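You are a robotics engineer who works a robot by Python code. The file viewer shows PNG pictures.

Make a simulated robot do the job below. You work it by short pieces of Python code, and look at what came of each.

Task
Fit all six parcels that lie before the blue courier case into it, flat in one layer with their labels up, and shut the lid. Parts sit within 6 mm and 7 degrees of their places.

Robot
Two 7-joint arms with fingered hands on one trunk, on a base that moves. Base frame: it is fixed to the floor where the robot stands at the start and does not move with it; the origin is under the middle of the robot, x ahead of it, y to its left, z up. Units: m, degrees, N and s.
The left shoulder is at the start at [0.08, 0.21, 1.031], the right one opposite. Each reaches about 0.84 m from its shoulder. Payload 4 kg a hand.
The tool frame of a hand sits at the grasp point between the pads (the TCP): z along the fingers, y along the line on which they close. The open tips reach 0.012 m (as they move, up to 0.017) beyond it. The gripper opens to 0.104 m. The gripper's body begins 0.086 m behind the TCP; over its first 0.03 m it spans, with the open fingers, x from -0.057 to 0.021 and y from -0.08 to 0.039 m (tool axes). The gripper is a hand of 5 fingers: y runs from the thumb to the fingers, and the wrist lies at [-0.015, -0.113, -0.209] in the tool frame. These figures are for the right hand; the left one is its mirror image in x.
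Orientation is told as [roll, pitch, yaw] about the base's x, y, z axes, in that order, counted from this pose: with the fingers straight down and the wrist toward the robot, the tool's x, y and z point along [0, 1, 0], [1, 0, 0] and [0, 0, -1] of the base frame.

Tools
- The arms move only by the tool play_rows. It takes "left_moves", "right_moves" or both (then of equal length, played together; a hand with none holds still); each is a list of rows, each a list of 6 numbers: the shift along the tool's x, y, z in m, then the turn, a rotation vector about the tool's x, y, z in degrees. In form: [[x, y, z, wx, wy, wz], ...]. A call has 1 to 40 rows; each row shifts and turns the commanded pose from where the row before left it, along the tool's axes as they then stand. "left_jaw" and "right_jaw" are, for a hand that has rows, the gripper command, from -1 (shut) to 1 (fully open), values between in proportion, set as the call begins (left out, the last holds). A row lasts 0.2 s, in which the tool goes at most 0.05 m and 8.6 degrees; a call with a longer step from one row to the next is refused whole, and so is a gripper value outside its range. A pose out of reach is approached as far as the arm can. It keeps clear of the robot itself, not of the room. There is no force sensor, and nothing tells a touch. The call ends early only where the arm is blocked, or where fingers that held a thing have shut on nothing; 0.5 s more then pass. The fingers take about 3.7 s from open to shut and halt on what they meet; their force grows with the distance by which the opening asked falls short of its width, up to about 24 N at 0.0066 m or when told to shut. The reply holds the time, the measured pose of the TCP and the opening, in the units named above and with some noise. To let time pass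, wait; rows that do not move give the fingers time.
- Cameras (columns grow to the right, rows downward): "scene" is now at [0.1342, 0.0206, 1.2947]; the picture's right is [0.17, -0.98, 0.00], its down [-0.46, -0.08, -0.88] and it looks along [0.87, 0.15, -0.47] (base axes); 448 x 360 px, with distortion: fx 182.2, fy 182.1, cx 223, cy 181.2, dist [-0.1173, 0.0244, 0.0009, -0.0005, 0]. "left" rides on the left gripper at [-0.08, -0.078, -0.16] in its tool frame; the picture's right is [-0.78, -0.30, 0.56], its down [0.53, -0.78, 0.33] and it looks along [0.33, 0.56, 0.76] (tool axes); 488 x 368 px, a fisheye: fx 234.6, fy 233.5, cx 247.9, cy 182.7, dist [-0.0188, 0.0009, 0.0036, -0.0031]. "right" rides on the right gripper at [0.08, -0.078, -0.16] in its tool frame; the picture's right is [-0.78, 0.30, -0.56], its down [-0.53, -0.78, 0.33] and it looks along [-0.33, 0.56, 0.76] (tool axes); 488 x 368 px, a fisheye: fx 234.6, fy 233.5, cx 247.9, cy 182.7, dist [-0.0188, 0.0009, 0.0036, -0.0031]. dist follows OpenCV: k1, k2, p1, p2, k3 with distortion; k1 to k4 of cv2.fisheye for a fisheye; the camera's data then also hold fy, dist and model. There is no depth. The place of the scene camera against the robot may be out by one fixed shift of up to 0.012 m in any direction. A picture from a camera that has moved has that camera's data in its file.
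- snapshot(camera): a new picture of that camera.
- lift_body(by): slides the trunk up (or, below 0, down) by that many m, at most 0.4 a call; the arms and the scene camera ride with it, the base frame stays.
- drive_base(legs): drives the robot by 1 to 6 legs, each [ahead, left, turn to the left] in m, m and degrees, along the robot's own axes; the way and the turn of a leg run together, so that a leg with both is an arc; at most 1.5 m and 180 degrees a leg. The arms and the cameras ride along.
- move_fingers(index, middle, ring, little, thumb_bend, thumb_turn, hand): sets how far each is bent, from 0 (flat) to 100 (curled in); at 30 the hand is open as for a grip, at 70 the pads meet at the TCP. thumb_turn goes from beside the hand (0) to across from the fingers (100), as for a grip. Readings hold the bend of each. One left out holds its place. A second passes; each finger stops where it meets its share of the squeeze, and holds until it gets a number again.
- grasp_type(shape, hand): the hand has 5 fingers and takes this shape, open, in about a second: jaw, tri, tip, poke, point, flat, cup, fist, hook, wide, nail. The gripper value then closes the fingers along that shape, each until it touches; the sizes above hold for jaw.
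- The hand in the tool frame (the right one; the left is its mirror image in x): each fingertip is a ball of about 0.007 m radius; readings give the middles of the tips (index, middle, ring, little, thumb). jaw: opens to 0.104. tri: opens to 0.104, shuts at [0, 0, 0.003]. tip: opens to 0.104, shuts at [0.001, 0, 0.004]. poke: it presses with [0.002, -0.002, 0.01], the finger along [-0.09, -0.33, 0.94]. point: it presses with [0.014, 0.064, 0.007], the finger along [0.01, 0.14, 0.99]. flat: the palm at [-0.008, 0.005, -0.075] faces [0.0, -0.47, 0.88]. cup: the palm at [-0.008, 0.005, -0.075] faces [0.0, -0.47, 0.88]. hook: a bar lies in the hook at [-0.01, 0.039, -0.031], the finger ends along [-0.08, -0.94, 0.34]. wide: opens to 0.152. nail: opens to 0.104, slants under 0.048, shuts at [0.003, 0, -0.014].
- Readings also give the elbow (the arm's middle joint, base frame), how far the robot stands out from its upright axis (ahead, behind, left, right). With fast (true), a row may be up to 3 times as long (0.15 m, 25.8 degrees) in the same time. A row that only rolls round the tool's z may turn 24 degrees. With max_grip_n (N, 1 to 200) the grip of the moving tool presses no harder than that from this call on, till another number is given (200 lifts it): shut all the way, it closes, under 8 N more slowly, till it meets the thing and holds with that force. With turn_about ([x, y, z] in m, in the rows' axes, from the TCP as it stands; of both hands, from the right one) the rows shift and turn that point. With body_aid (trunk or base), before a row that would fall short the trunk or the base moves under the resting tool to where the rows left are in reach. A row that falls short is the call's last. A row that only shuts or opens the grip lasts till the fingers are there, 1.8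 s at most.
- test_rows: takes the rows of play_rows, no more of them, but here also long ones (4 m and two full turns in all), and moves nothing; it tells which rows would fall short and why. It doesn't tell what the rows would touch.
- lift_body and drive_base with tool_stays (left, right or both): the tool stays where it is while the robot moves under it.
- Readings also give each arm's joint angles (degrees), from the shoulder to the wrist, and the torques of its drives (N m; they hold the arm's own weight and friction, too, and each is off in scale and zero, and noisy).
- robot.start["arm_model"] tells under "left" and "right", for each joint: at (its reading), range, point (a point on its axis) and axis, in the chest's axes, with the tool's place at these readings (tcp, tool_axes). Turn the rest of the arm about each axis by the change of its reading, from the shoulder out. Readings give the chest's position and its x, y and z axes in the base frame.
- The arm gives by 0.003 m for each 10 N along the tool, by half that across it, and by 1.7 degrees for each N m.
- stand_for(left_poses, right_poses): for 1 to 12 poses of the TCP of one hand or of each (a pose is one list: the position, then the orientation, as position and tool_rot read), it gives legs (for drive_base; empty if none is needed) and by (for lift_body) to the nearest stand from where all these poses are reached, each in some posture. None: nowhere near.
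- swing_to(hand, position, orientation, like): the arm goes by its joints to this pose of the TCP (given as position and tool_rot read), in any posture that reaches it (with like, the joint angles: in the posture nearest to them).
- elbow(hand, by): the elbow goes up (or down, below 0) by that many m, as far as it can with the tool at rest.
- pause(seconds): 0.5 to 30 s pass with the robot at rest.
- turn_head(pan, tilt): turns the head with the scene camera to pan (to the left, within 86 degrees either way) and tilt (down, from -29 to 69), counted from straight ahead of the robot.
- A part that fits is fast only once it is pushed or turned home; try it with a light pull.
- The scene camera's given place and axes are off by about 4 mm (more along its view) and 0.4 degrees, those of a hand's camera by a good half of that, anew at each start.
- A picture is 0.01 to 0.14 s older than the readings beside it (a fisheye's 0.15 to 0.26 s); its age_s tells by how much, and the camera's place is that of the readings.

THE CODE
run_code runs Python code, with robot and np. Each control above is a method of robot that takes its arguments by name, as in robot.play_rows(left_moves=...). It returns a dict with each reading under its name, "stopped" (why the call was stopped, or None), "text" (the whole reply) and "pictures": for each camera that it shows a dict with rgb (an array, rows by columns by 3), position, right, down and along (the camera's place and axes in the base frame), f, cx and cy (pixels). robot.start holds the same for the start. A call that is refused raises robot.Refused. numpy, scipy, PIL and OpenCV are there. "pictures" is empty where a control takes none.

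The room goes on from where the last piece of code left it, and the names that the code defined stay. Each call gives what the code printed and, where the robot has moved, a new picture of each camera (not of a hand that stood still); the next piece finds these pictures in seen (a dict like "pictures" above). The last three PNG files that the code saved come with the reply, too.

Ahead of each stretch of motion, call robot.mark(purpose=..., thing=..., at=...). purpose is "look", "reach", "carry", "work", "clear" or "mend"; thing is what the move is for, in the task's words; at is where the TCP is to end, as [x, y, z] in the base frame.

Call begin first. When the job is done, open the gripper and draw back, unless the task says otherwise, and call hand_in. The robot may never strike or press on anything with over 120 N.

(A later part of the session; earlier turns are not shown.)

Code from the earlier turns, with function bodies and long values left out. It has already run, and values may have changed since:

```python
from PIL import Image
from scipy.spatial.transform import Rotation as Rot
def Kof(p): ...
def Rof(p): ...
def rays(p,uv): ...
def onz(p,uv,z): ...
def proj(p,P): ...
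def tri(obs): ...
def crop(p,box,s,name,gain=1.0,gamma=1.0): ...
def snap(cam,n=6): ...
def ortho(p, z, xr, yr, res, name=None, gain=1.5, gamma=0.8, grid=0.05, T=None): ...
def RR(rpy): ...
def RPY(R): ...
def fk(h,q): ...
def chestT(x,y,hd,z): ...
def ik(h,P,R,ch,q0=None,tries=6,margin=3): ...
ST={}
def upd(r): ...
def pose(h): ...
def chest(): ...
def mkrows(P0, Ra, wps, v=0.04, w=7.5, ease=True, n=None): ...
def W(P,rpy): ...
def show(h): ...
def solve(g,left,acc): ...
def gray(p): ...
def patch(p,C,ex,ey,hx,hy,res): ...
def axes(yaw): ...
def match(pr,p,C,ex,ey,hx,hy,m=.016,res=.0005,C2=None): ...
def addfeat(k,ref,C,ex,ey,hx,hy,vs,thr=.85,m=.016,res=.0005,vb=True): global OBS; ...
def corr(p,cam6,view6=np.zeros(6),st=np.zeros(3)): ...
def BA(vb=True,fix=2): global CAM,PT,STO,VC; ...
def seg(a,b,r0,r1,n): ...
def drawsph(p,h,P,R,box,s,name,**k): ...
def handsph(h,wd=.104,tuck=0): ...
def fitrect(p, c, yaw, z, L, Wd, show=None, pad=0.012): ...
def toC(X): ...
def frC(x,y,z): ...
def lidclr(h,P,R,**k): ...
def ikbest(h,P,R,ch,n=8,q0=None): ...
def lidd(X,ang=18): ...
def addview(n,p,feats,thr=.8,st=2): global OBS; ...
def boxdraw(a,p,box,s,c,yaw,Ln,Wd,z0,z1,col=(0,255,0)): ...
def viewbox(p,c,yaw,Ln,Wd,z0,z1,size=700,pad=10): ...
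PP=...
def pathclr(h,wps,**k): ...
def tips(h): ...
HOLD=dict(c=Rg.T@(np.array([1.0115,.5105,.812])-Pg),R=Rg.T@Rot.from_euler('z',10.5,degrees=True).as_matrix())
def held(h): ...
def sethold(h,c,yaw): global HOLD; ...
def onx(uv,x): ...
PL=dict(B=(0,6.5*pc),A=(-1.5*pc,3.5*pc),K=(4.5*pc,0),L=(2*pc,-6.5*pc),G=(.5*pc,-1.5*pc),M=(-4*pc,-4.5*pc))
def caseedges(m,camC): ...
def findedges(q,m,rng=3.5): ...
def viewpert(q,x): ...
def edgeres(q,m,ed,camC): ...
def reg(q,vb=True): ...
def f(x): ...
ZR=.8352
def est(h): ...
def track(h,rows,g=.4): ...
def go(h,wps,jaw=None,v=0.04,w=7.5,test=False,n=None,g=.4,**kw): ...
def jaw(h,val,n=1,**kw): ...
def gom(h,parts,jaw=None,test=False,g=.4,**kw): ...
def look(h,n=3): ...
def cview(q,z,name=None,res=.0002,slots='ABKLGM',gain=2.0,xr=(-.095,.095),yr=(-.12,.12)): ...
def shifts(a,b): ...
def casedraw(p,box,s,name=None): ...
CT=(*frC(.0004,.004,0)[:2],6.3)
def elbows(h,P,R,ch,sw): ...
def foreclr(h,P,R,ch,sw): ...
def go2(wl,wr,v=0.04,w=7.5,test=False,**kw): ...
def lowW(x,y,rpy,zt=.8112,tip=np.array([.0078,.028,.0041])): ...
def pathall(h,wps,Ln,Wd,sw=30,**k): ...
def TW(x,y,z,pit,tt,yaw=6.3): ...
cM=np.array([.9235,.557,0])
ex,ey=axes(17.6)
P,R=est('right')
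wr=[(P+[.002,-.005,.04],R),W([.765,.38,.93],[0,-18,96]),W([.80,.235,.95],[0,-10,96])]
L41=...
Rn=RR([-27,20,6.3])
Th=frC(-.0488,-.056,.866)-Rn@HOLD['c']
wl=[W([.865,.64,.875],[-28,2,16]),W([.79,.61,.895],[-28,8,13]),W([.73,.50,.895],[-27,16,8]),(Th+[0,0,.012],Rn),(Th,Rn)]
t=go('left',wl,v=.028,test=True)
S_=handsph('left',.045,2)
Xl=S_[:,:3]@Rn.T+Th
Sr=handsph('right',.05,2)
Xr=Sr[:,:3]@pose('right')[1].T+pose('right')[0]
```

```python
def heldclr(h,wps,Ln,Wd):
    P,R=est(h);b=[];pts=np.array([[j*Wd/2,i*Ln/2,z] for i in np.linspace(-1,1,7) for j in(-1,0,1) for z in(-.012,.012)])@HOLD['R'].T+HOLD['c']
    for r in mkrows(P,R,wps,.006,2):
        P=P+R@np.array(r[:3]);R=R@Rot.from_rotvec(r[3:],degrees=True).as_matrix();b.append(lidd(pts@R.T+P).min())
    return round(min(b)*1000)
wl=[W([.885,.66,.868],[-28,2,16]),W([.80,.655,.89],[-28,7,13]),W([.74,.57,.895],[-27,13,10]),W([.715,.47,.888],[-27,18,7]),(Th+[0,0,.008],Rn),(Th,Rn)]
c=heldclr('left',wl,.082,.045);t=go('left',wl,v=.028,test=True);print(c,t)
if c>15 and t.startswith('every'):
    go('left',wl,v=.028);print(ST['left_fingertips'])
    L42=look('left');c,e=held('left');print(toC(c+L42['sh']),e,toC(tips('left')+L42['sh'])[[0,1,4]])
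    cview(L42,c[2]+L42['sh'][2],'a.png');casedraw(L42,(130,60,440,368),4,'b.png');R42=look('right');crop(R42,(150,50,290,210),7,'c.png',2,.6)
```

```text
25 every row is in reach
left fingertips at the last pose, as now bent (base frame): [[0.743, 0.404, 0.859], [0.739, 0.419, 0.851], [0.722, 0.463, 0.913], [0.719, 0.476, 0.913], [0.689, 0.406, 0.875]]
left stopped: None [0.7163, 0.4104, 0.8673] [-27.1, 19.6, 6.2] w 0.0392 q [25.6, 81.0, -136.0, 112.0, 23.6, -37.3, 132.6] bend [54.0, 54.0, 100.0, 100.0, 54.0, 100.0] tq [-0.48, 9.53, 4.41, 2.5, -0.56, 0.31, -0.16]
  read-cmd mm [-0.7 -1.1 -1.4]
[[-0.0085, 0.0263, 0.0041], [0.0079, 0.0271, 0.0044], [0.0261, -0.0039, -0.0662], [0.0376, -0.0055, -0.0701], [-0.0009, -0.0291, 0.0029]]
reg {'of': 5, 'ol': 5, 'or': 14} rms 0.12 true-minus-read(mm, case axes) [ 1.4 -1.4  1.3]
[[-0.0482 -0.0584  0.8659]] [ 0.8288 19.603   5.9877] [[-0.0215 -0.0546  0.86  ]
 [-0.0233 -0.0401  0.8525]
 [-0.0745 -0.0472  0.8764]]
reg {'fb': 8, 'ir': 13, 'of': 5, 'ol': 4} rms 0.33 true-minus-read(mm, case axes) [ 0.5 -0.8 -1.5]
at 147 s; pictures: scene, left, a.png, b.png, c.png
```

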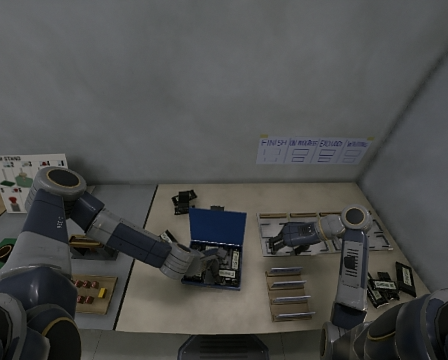

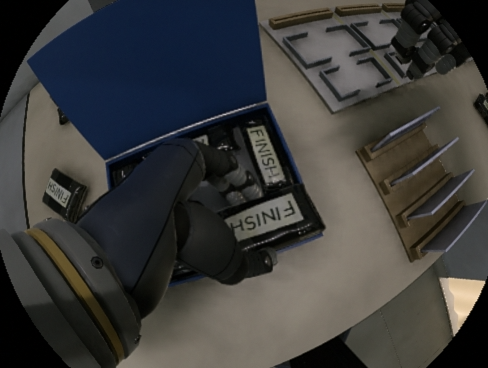

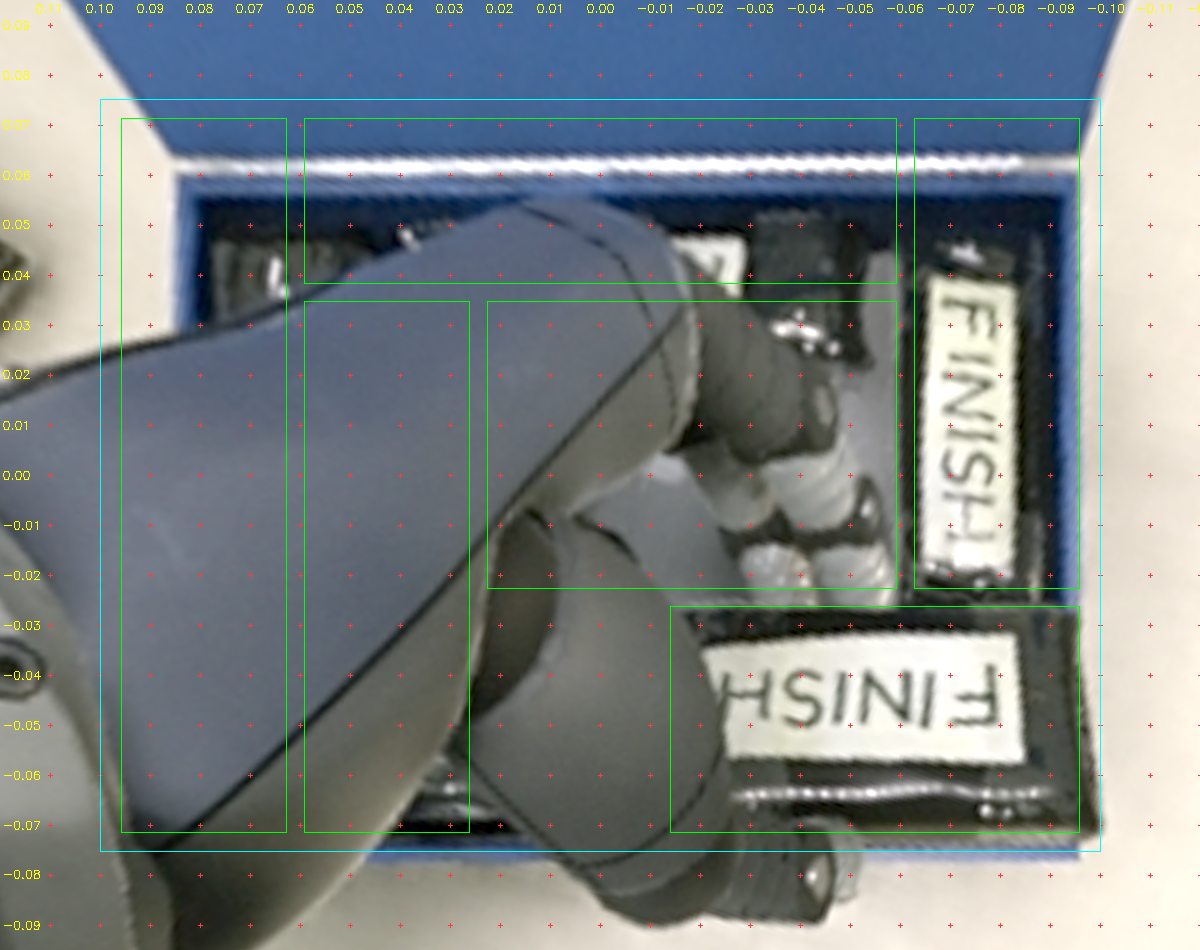

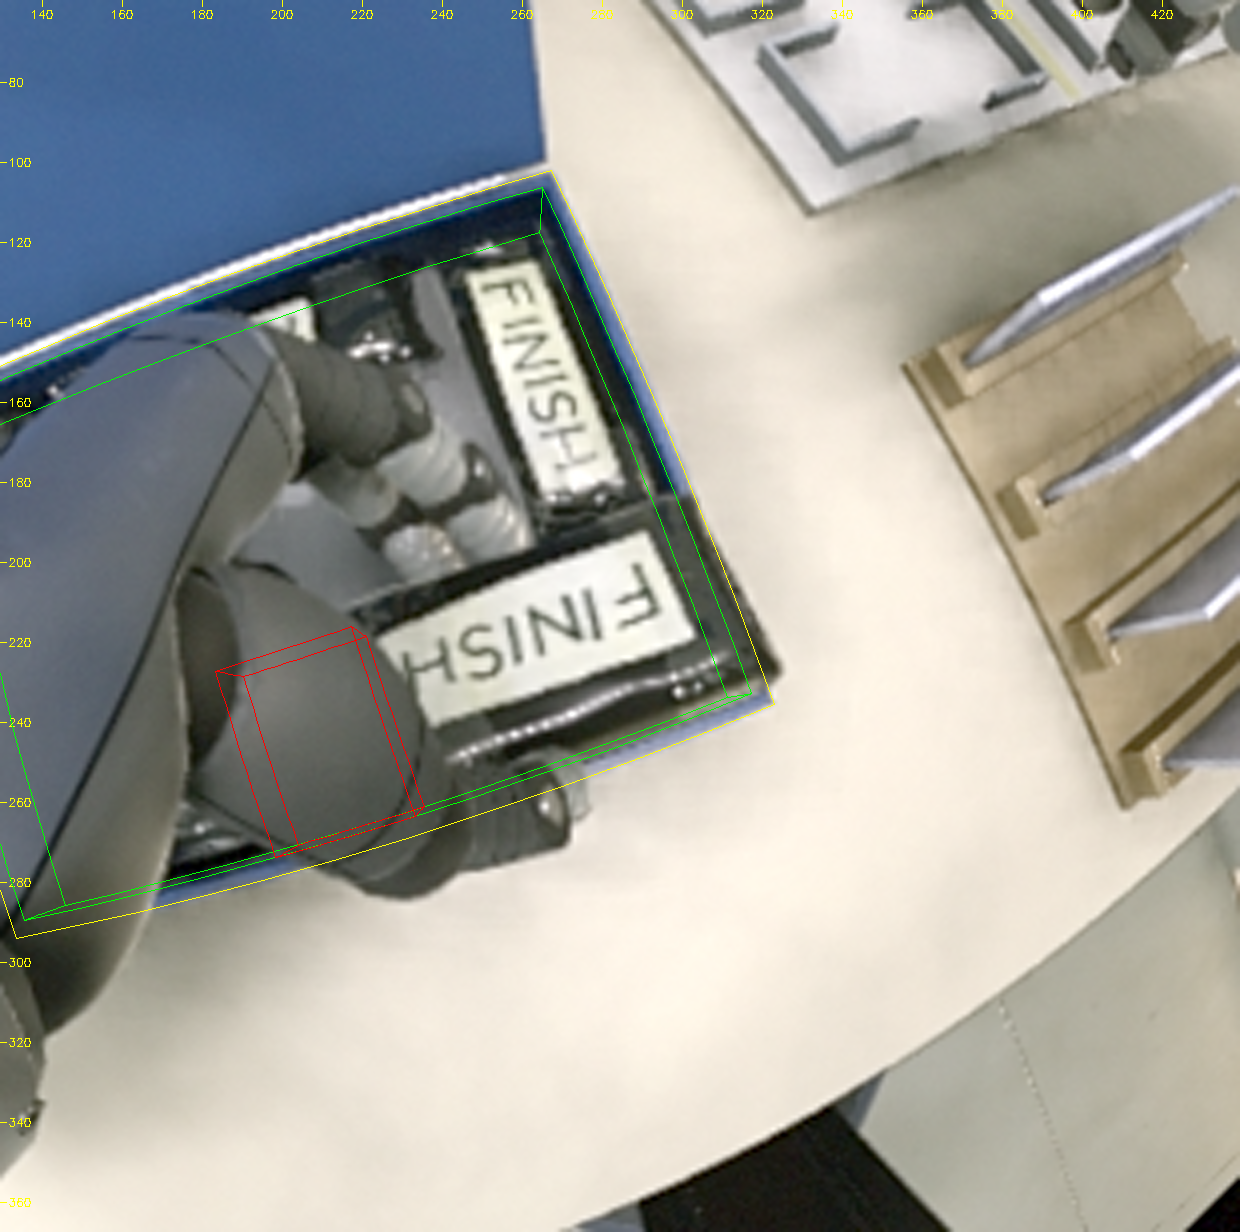

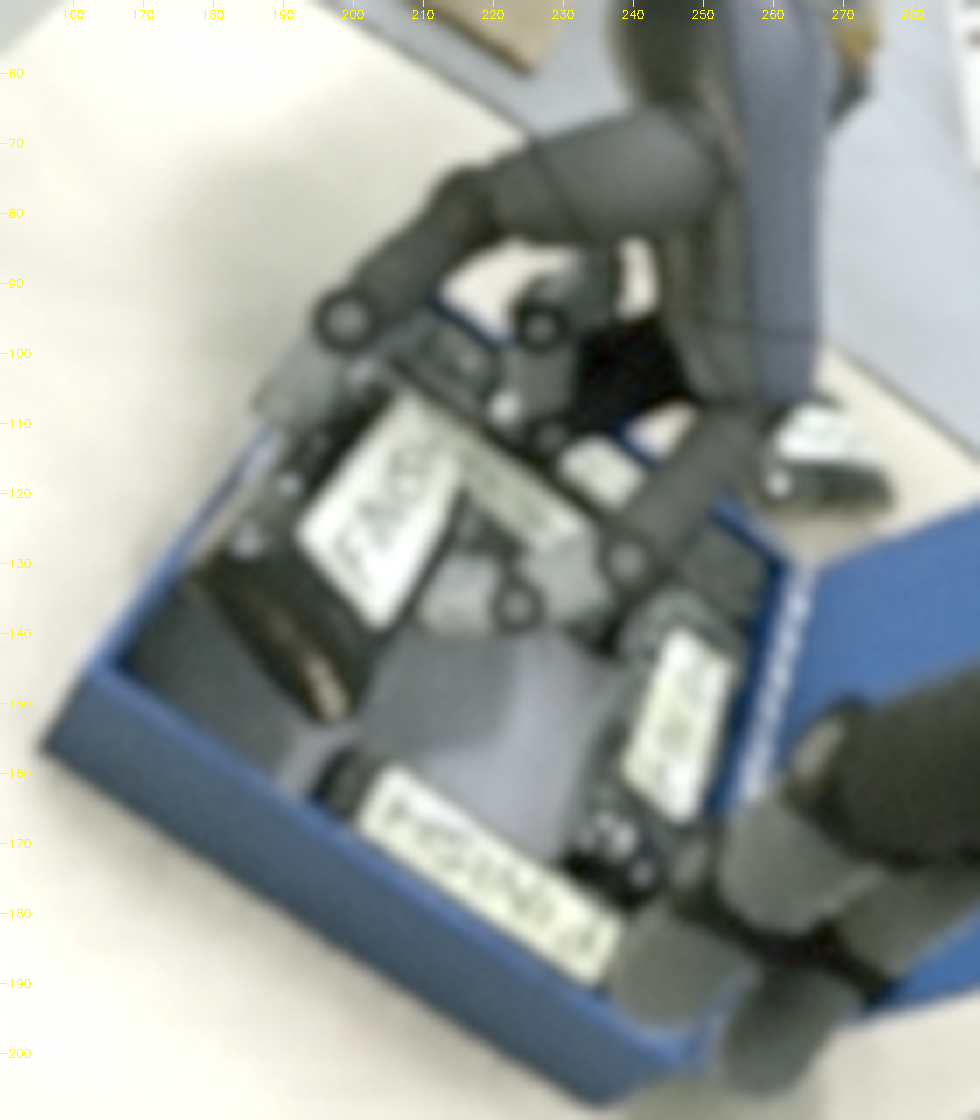

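```python
exc,eyc=axes(CT[2]);P,R=est('left');d=eyc*.002+exc*.0003;R=Rot.from_euler('z',.2,degrees=True).as_matrix()@R
go('left',[(P+d+[0,0,-.007],R),(P+d+[0,0,-.0325],R)],v=.007)
L43=look('left');c,e=held('left');print(toC(c+L43['sh']),e,toC(tips('left')+L43['sh'])[[0,1,4]],ST['left_fingertips'])
cview(L43,.833,'a.png');R43=look('right');crop(R43,(150,70,290,210),7,'c.png',2,.6);
```

```text
left stopped: None [0.7166, 0.411, 0.8357] [-27.1, 19.9, 6.7] w 0.0392 q [26.1, 75.3, -138.1, 107.0, 18.9, -36.2, 133.1] bend [54.0, 54.0, 100.0, 100.0, 54.0, 100.0] tq [-1.15, 9.2, 4.23, 2.45, -0.48, 0.19, -0.18]
  read-cmd mm [-0.2 -2.1  0. ]
reg {'of': 7, 'ol': 7, 'or': 22} rms 0.1 true-minus-read(mm, case axes) [ 0.5 -0.5  1.4]
[[-0.0486 -0.0571  0.8344]] [ 0.8276 19.903   6.4873] [[-0.022  -0.053   0.8283]
 [-0.024  -0.0385  0.8208]
 [-0.075  -0.046   0.8449]] [[-0.0085, 0.0263, 0.0041], [0.0079, 0.0271, 0.0044], [0.0261, -0.0039, -0.0662], [0.0376, -0.0055, -0.0701], [-0.0009, -0.0291, 0.0029]]
reg {'fb': 8, 'ir': 13, 'of': 6, 'ol': 5} rms 0.28 true-minus-read(mm, case axes) [ 0.4  0.9 -1.7]
at 148 s; pictures: scene, left, a.png, c.png
```

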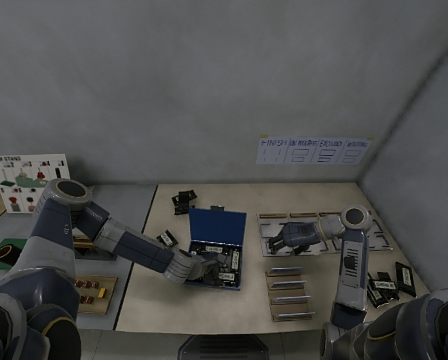

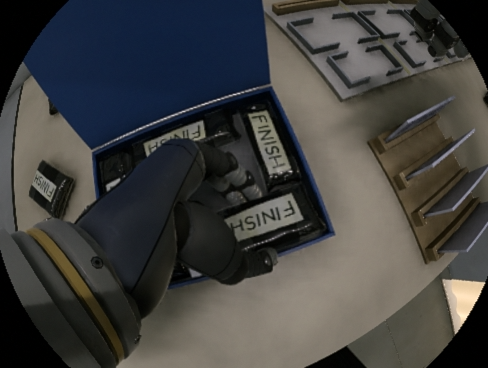

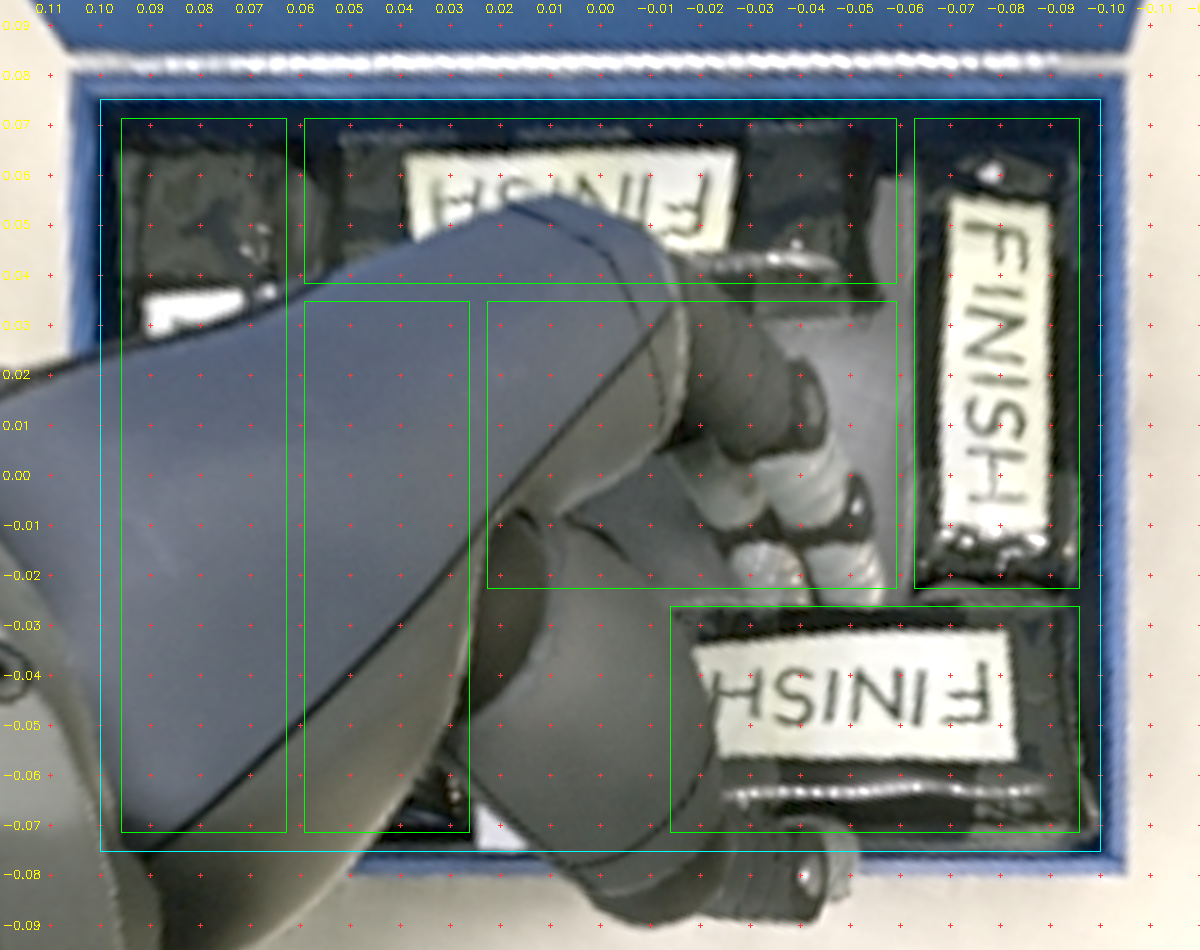

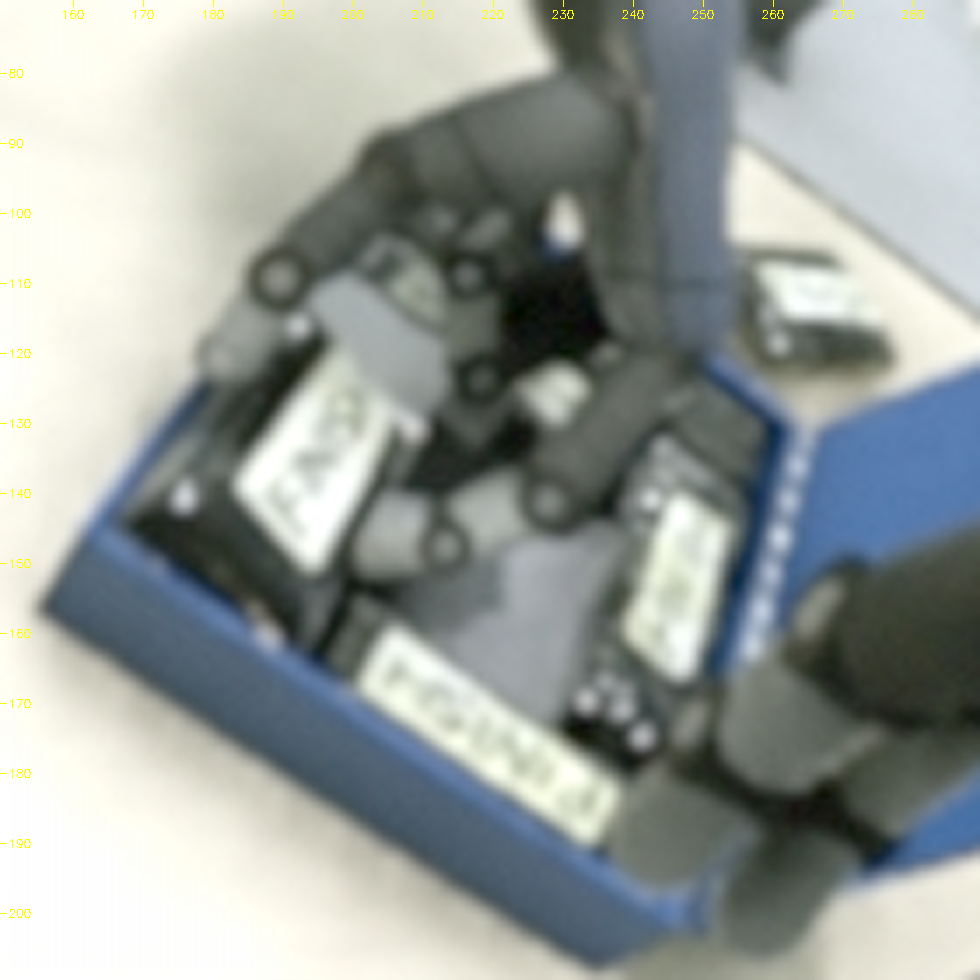

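```python
P,R=est('left');go('left',[(P+eyc*.001+exc*.0007+[0,0,-.0015],R)],n=1)
jaw('left',.08,2,max_grip_n=7)
L44=look('left');cview(L44,.831,'a.png');R44=look('right');crop(R44,(150,70,290,210),7,'c.png',2,.6);print(toC(tips('left')+L44['sh'])[[0,1,4]])
ortho(L41,.813,(-.06,.06),(-.07,.07),.0002,'b.png',2,.6,.01,(*PP['G'][0],PP['G'][1]));
```

```text
left stopped: None [0.7173, 0.4123, 0.8353] [-27.1, 19.8, 6.8] w 0.0392 q [26.2, 75.1, -138.2, 106.6, 18.8, -35.9, 133.0] bend [54.0, 54.0, 100.0, 100.0, 54.0, 100.0] tq [-1.08, 10.27, 4.15, 2.21, -0.32, 0.24, -0.16]
  read-cmd mm [ 0.  -1.   1.1]
left stopped: None [0.7174, 0.4125, 0.8353] [-27.1, 19.8, 6.8] w 0.0568 q [26.2, 75.1, -138.2, 106.6, 18.8, -35.9, 133.0] bend [48.0, 48.0, 96.0, 96.0, 47.0, 100.0] tq [-1.27, 9.7, 4.44, 2.48, -0.4, 0.2, -0.14]
[[-0.0087, 0.0348, 0.0048], [0.0081, 0.035, 0.004], [0.0247, -0.007, -0.0556], [0.0363, -0.0081, -0.0617], [0.0004, -0.0364, 0.0029]]
  read-cmd mm [ 0.1 -0.4  0.7]
reg {'of': 10, 'ol': 8, 'or': 22} rms 0.17 true-minus-read(mm, case axes) [-0.  -0.8 -0.1]
reg {'fb': 6, 'ir': 16, 'of': 6, 'ol': 6} rms 0.34 true-minus-read(mm, case axes) [-0.2 -1.3  0.3]
[[-0.0137 -0.0523  0.8231]
 [-0.016  -0.037   0.8165]
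 [-0.0816 -0.0439  0.8449]]
at 150 s; pictures: scene, left, a.png, c.png, b.png
```

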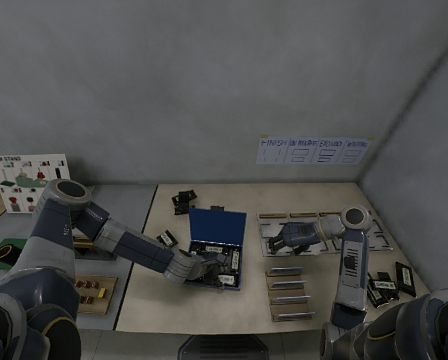

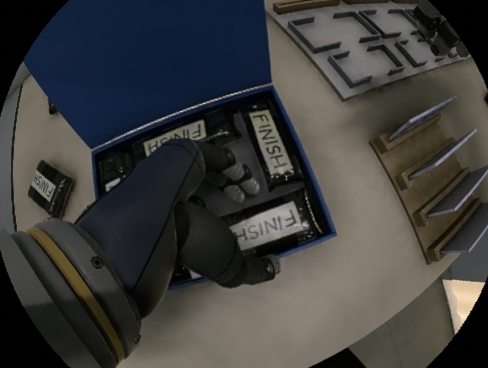

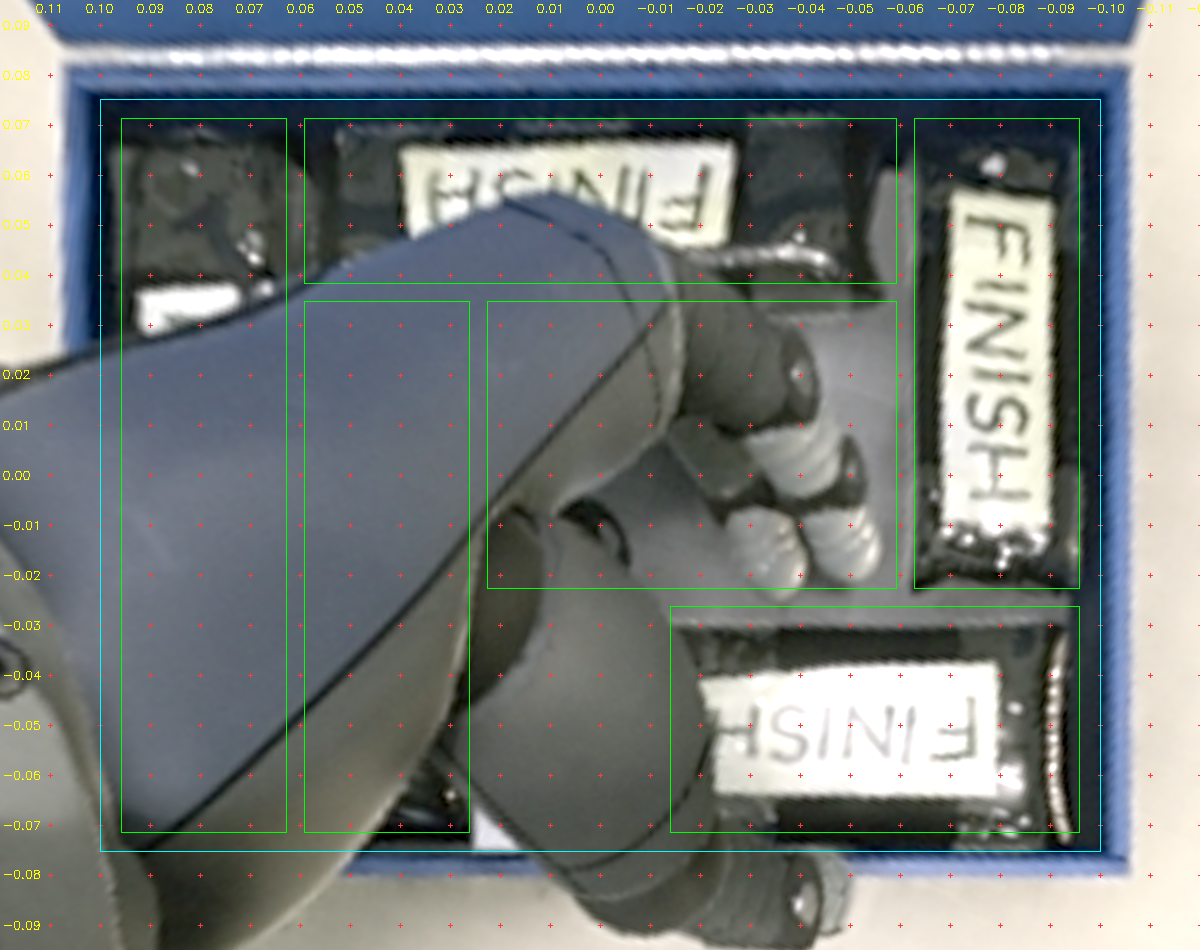

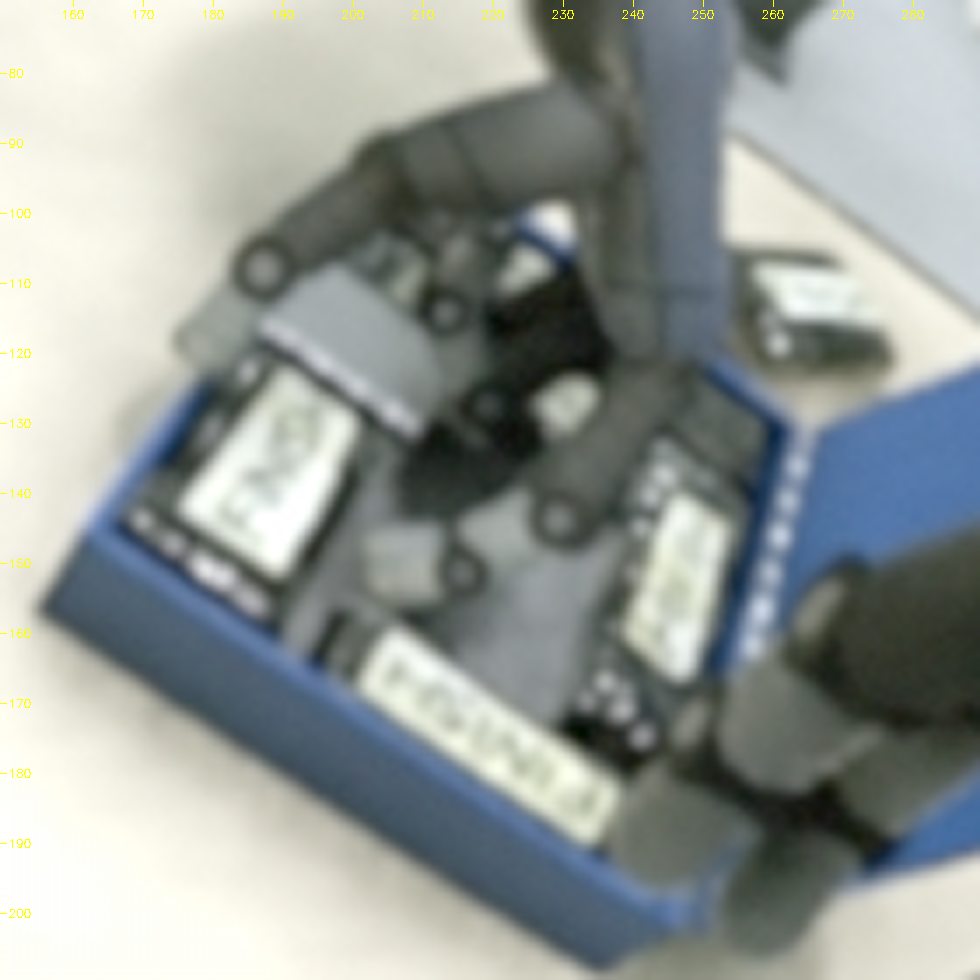

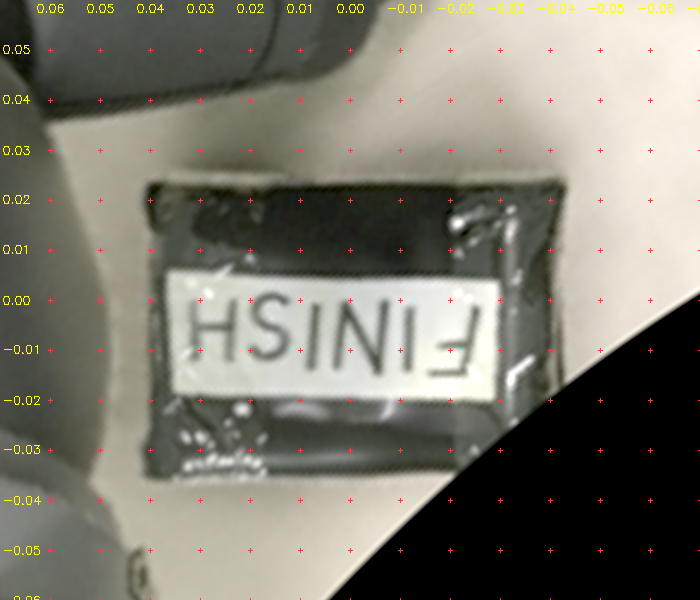

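```python
ex,ey=axes(-33.5);cG=np.array([.8155,.6735,0])-ex*.003;P,R=est('left')
wl=[(P+[0,0,.045],R),W([.745,.54,.895],[-14,10,-12]),W(cG-ey*.005+[0,0,.872],[0,0,-33.5]),W(cG-ey*.005+[0,0,.848],[0,0,-33.5])]
t=go('left',wl,test=True);c=pathclr('left',wl,wd=.076,tuck=2);print(c,t)
if t.startswith('every') and c[0]>12:
    robot.mark(purpose="reach",thing="last parcel, left of the case",at=list(map(float,cG-ey*.005+[0,0,.816])))
    go('left',wl,jaw=.46,v=.035,max_grip_n=9)
    L45=corr(snap('left',3),CAM['L']);P,R=pose('left');ortho(L45,.812,(-.06,.06),(-.07,.07),.0002,'a.png',2,.6,.01,(P[0],P[1],ST['left_tool_rot'][2]))
    cview(reg(L45),.829,'b.png')
```

```text
(13, [-0.01, 0.053, -0.022]) every row is in reach
left fingertips at the last pose, as now bent (base frame): [[0.835, 0.645, 0.843], [0.845, 0.659, 0.843], [0.819, 0.696, 0.903], [0.824, 0.706, 0.908], [0.781, 0.692, 0.844]]
left stopped: None [0.81, 0.6732, 0.8484] [0.1, 0.1, -33.6] w 0.0782 q [50.5, 90.0, -142.2, 88.0, -9.1, 6.4, 93.2] bend [41.0, 41.0, 95.0, 96.0, 39.0, 99.0] tq [-0.84, 12.51, 4.11, 0.23, 0.1, -0.1, -0.05]
  read-cmd mm [-0.2  2.2  0.4]
reg {'fb': 5, 'il': 7, 'of': 13} rms 0.46 true-minus-read(mm, case axes) [ 0.1  0.4 -3. ]
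at 153 s; pictures: scene, left, a.png, b.png
```

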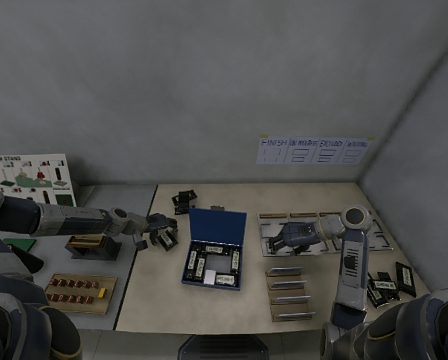

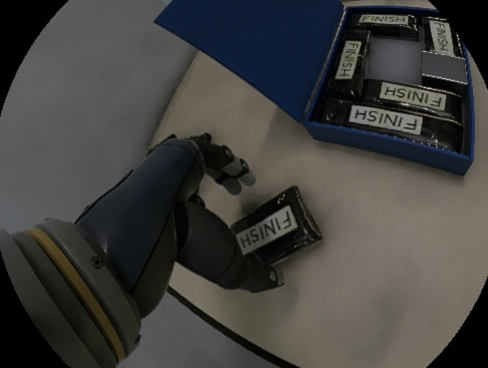

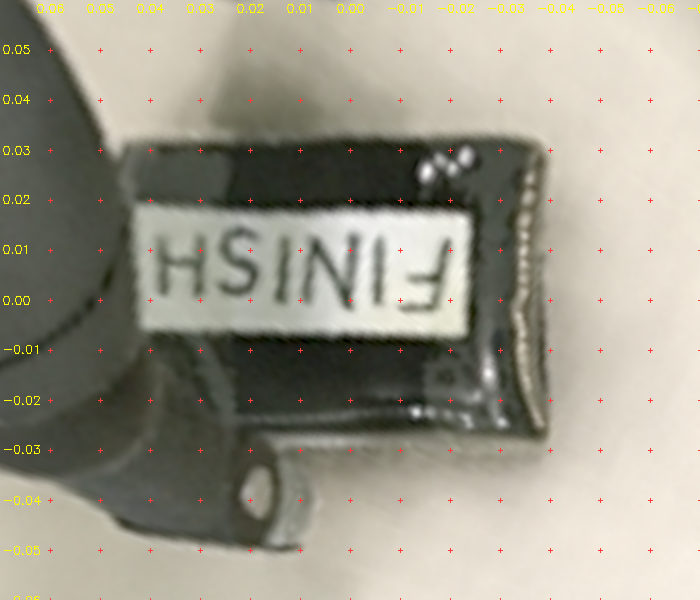

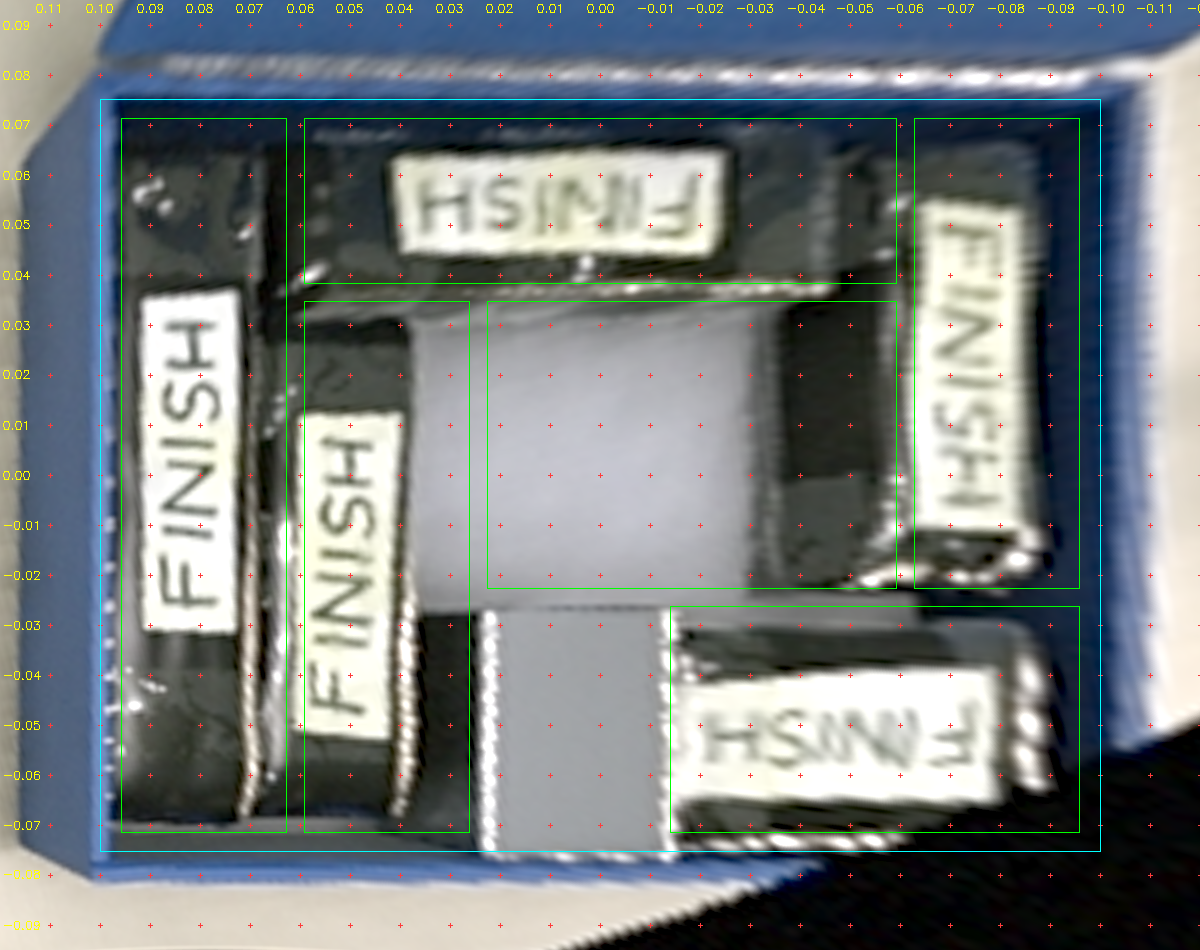

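```python
print(CT, PL, ZR)
print(pose('left'), est('left'))
```

```text
(np.float64(0.7589432504490348), np.float64(0.4591132005141845), 6.3) {'B': (0, 0.07930000000000001), 'A': (-0.0183, 0.0427), 'K': (0.054900000000000004, 0), 'L': (0.0244, -0.07930000000000001), 'G': (0.0061, -0.0183), 'M': (-0.0488, -0.054900000000000004)} 0.8352
(array([0.81  , 0.6732, 0.8484]), array([[ 0.5534,  0.8329, -0.0005],
       [ 0.8329, -0.5534,  0.0024],
       [ 0.0017, -0.0017, -1.    ]])) (array([0.8101, 0.6719, 0.8482]), array([[ 0.5525,  0.8335, -0.0002],
       [ 0.8335, -0.5525,  0.001 ],
       [ 0.0007, -0.0007, -1.    ]]))
at 153 s; pictures: none, as the robot has not moved
```

```python
q=corr(snap('left'),CAM['L'])
P,R=pose('left')
ortho(q,0.815,(-.08,.08),(-.08,.08),0.00025,'a.png',grid=0.02,T=(P[0],P[1],-33.5))
s=corr(snap('scene'),CAM['S'])
crop(s,(80,40,380,300),3,'b.png',1.3,.8)
r=corr(snap('right'),CAM['R'])
crop(r,(0,0,488,368),2,'c.png',1.3,.8)
print(tips('left'))
```

```text
[[0.843  0.6408 0.8439]
 [0.852  0.6551 0.8439]
 [0.8183 0.698  0.9035]
 [0.8236 0.7074 0.9096]
 [0.7715 0.6987 0.8453]]
at 153 s; pictures: a.png, b.png, c.png
```

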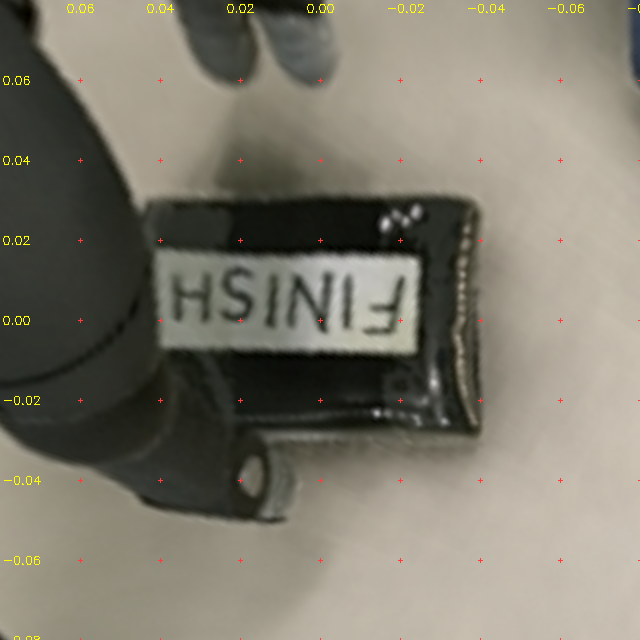

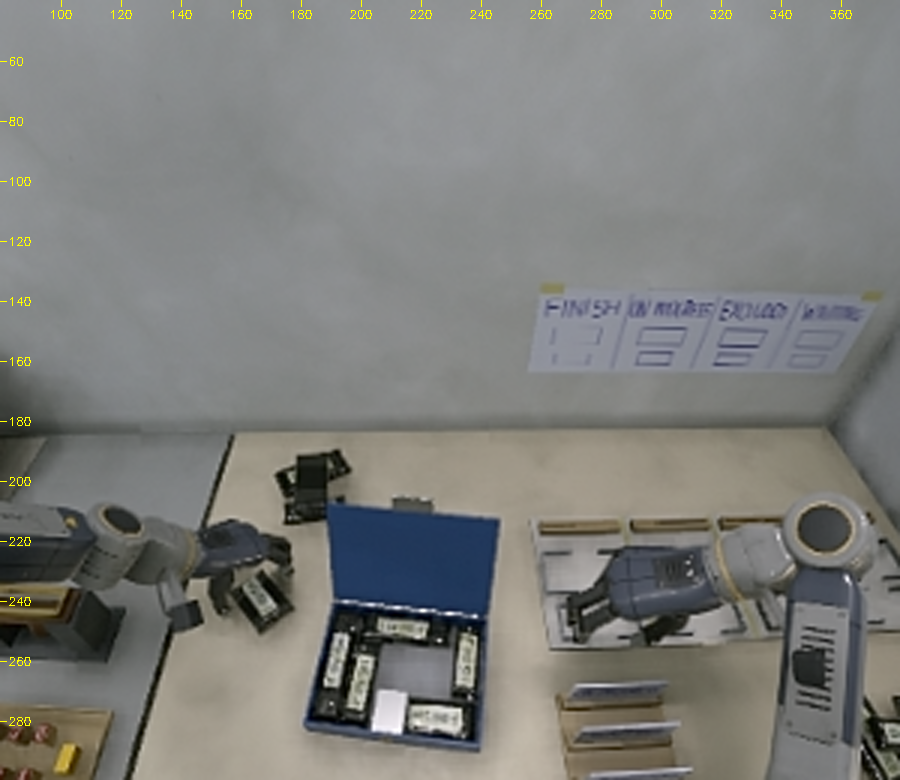

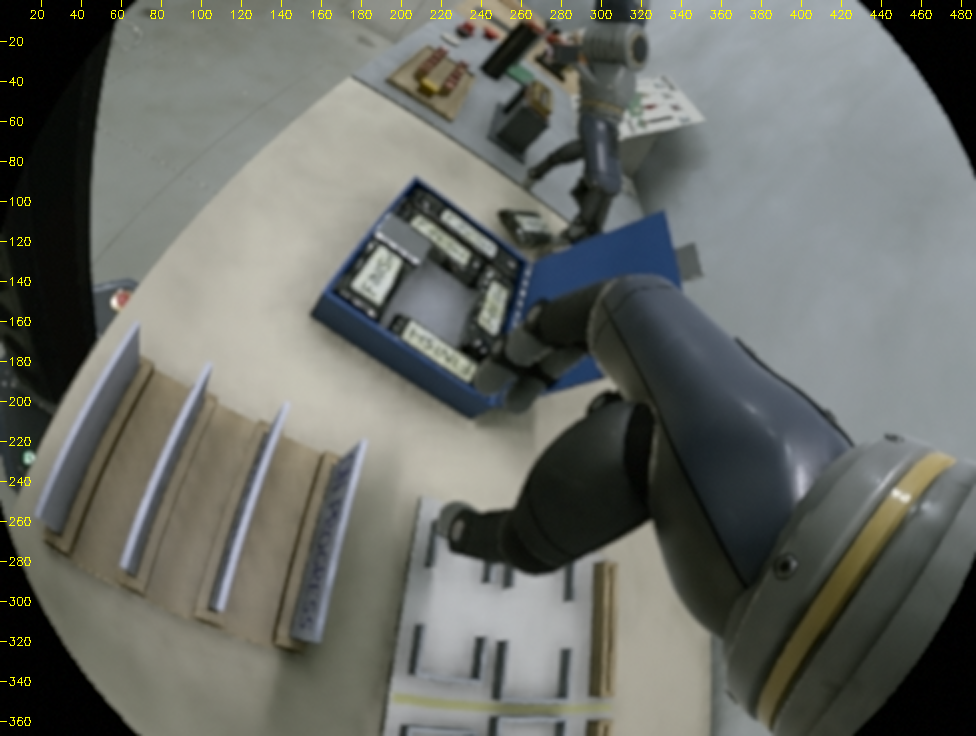

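```python
ex,ey=axes(-33.5)
Pe,_=est('left')
Pg=(Pe+pose('left')[0])/2+0.0015*ex-0.0025*ey;Pg[2]=0.8168
wp=[W(Pg,[0,0,-33.5])]
print(go('left',wp,v=.012,test=True))
# test carry
exC,eyC=axes(CT[2])
Ph=frC(PL['G'][0],PL['G'][1]-0.005,0.868)
car=[W(Pg+[0,0,.055],[0,0,-33.5]),W(frC(-0.0,0.14,0.885),[0,0,-10]),W(frC(0.003,0.03,0.88),[0,0,6.3]),W(Ph,[0,0,6.3]),W(Ph-[0,0,.03],[0,0,6.3])]
print(go('left',wp+car,test=True))
print(pathclr('left',wp+car,wd=.07,tuck=2))
```

```text
every row is in reach
left fingertips at the last pose, as now bent (base frame): [[0.843, 0.637, 0.812], [0.853, 0.651, 0.812], [0.819, 0.694, 0.871], [0.824, 0.704, 0.877], [0.773, 0.695, 0.813]]
every row is in reach
left fingertips at the last pose, as now bent (base frame): [[0.813, 0.432, 0.833], [0.811, 0.449, 0.833], [0.758, 0.46, 0.892], [0.756, 0.471, 0.898], [0.722, 0.431, 0.834]]
(20, [-0.01, 0.051, -0.022])
at 153 s; pictures: scene
```

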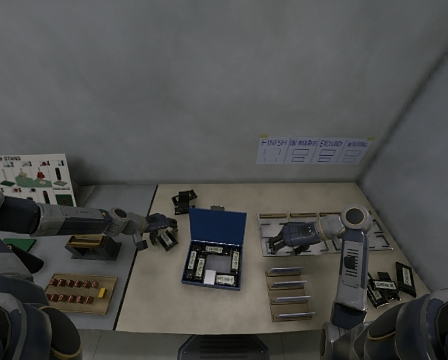

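```python
robot.mark(purpose='reach',thing='parcel (82 x 57 mm)',at=[float(x) for x in Pg])
go('left',wp,v=.012)
print(tips('left'))
jaw('left',-1,2,max_grip_n=9)
print(tips('left'))
q=corr(snap('left',3),CAM['L'])
P,R=pose('left')
ortho(q,0.815,(-.08,.08),(-.08,.08),0.00025,'a.png',grid=0.02,T=(P[0],P[1],-33.5))
```

```text
left stopped: None [0.8109, 0.6688, 0.8163] [0.0, 0.2, -33.6] w 0.0782 q [50.1, 84.0, -142.3, 83.5, -10.1, 5.7, 90.9] bend [41.0, 41.0, 95.0, 96.0, 39.0, 99.0] tq [-0.91, 13.13, 4.66, 0.25, 0.06, -0.05, -0.07]
  read-cmd mm [ 1.  -0.8 -0.5]
[[0.8439 0.6364 0.8117]
 [0.8529 0.6507 0.8117]
 [0.8194 0.6937 0.8713]
 [0.8246 0.703  0.8774]
 [0.7724 0.6943 0.8133]]
left stopped: None [0.8108, 0.6689, 0.8167] [0.0, 0.2, -33.6] w 0.0522 q [50.1, 84.0, -142.3, 83.6, -10.1, 5.8, 90.9] bend [51.0, 52.0, 100.0, 100.0, 48.0, 100.0] tq [-0.99, 12.8, 4.08, -0.3, 0.05, -0.06, -0.16]
[[-0.0095, 0.0308, 0.0037], [0.0088, 0.0313, 0.0044], [0.0255, -0.0063, -0.0656], [0.0371, -0.0065, -0.0683], [-0.0003, -0.0385, 0.0032]]
  read-cmd mm [ 0.5 -0.4  0.1]
[[0.8312 0.644  0.8129]
 [0.8417 0.6589 0.8122]
 [0.8199 0.6935 0.8823]
 [0.8261 0.7033 0.885 ]
 [0.7786 0.69   0.8136]]
at 157 s; pictures: scene, left, a.png
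```

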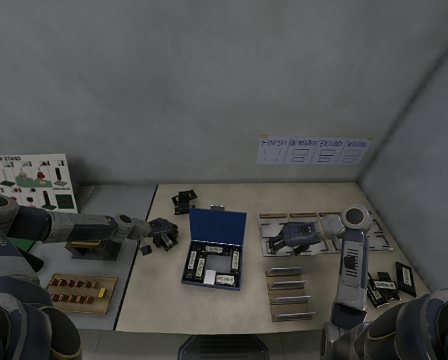

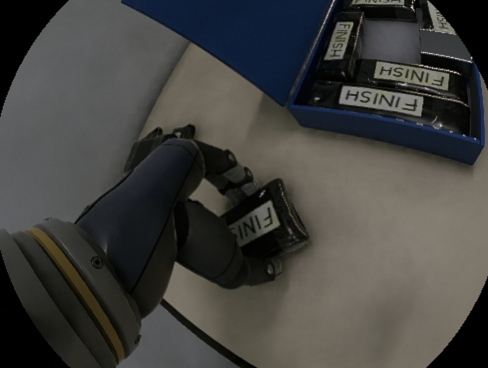

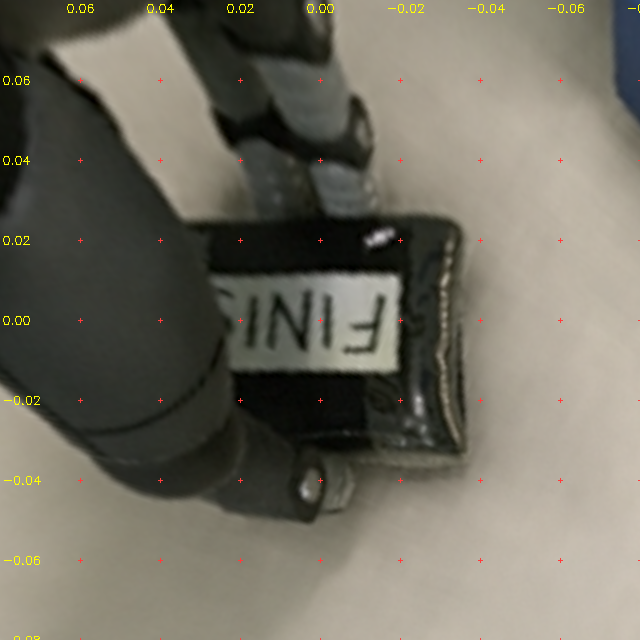

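```python
P,R=pose('left')
sethold('left',P-0.0038*ex+0.005*ey+[0,0,-0.0035],-32.5)
Pe,Re=est('left')
Ph=frC(0.0058+0.0038,PL['G'][1]-0.005,0.862)
yw=5.5
car=[W(Pe+[0,0,.055],[0,0,-33.5]),W(frC(0.005,0.14,0.883),[0,0,-10]),W(frC(0.008,0.03,0.878),[0,0,yw]),W(Ph,[0,0,yw])]
parts=[([W(Pe+[0,0,.027],[0,0,-33.5])],.009,5),(car,.025,5)]
print(gom('left',parts,test=True));print(pathclr('left',car,wd=.06,tuck=2),heldclr('left',car,.082,.057))
robot.mark(purpose='carry',thing='parcel (82 x 57 mm)',at=[float(x) for x in Ph-[0,0,.022]])
gom('left',parts)
q=look('left');c,rp=held('left');print(toC(c),toC(c+q['sh']),rp);print(toC(tips('left')+q['sh']))
cview(q,0.825,'a.png');cview(q,c[2]+q['sh'][2],'b.png')
r=look('right');casedraw(r,(140,70,300,220),5,'c.png')
```

```text
[ 0.005  -0.0038  0.0035]
every row is in reach
left fingertips at the last pose, as now bent (base frame): [[0.803, 0.431, 0.858], [0.801, 0.449, 0.858], [0.762, 0.461, 0.927], [0.761, 0.473, 0.931], [0.733, 0.433, 0.859]]
(26, [0.009, 0.048, -0.022]) 46
left stopped: None [0.77, 0.4373, 0.8617] [-0.2, 0.0, 5.3] w 0.052 q [19.8, 64.9, -123.0, 107.1, 15.7, -76.0, 105.5] bend [51.0, 52.0, 100.0, 100.0, 48.0, 100.0] tq [-0.58, 8.82, 4.3, 2.42, -0.89, -0.04, -0.14]
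  read-cmd mm [-1.   0.3 -0.3]
reg {'fb': 1, 'of': 21, 'ol': 15} rms 0.16 true-minus-read(mm, case axes) [ 0.1  6.4 -6.3]
[[ 0.0049 -0.0178  0.8582]] [[ 0.0049 -0.0114  0.8519]] [-0.2038 -0.1961  6.4007]
[[ 0.0393 -0.0265  0.8517]
 [ 0.0401 -0.0083  0.851 ]
 [ 0.0042  0.0092  0.9206]
 [ 0.004   0.0214  0.9263]
 [-0.0298 -0.0161  0.8522]]
reg {'fb': 3, 'ir': 17, 'of': 16, 'ol': 12} rms 0.28 true-minus-read(mm, case axes) [ 0.4 -1.2  0.8]
at 161 s; pictures: scene, left, a.png, b.png, c.png
```

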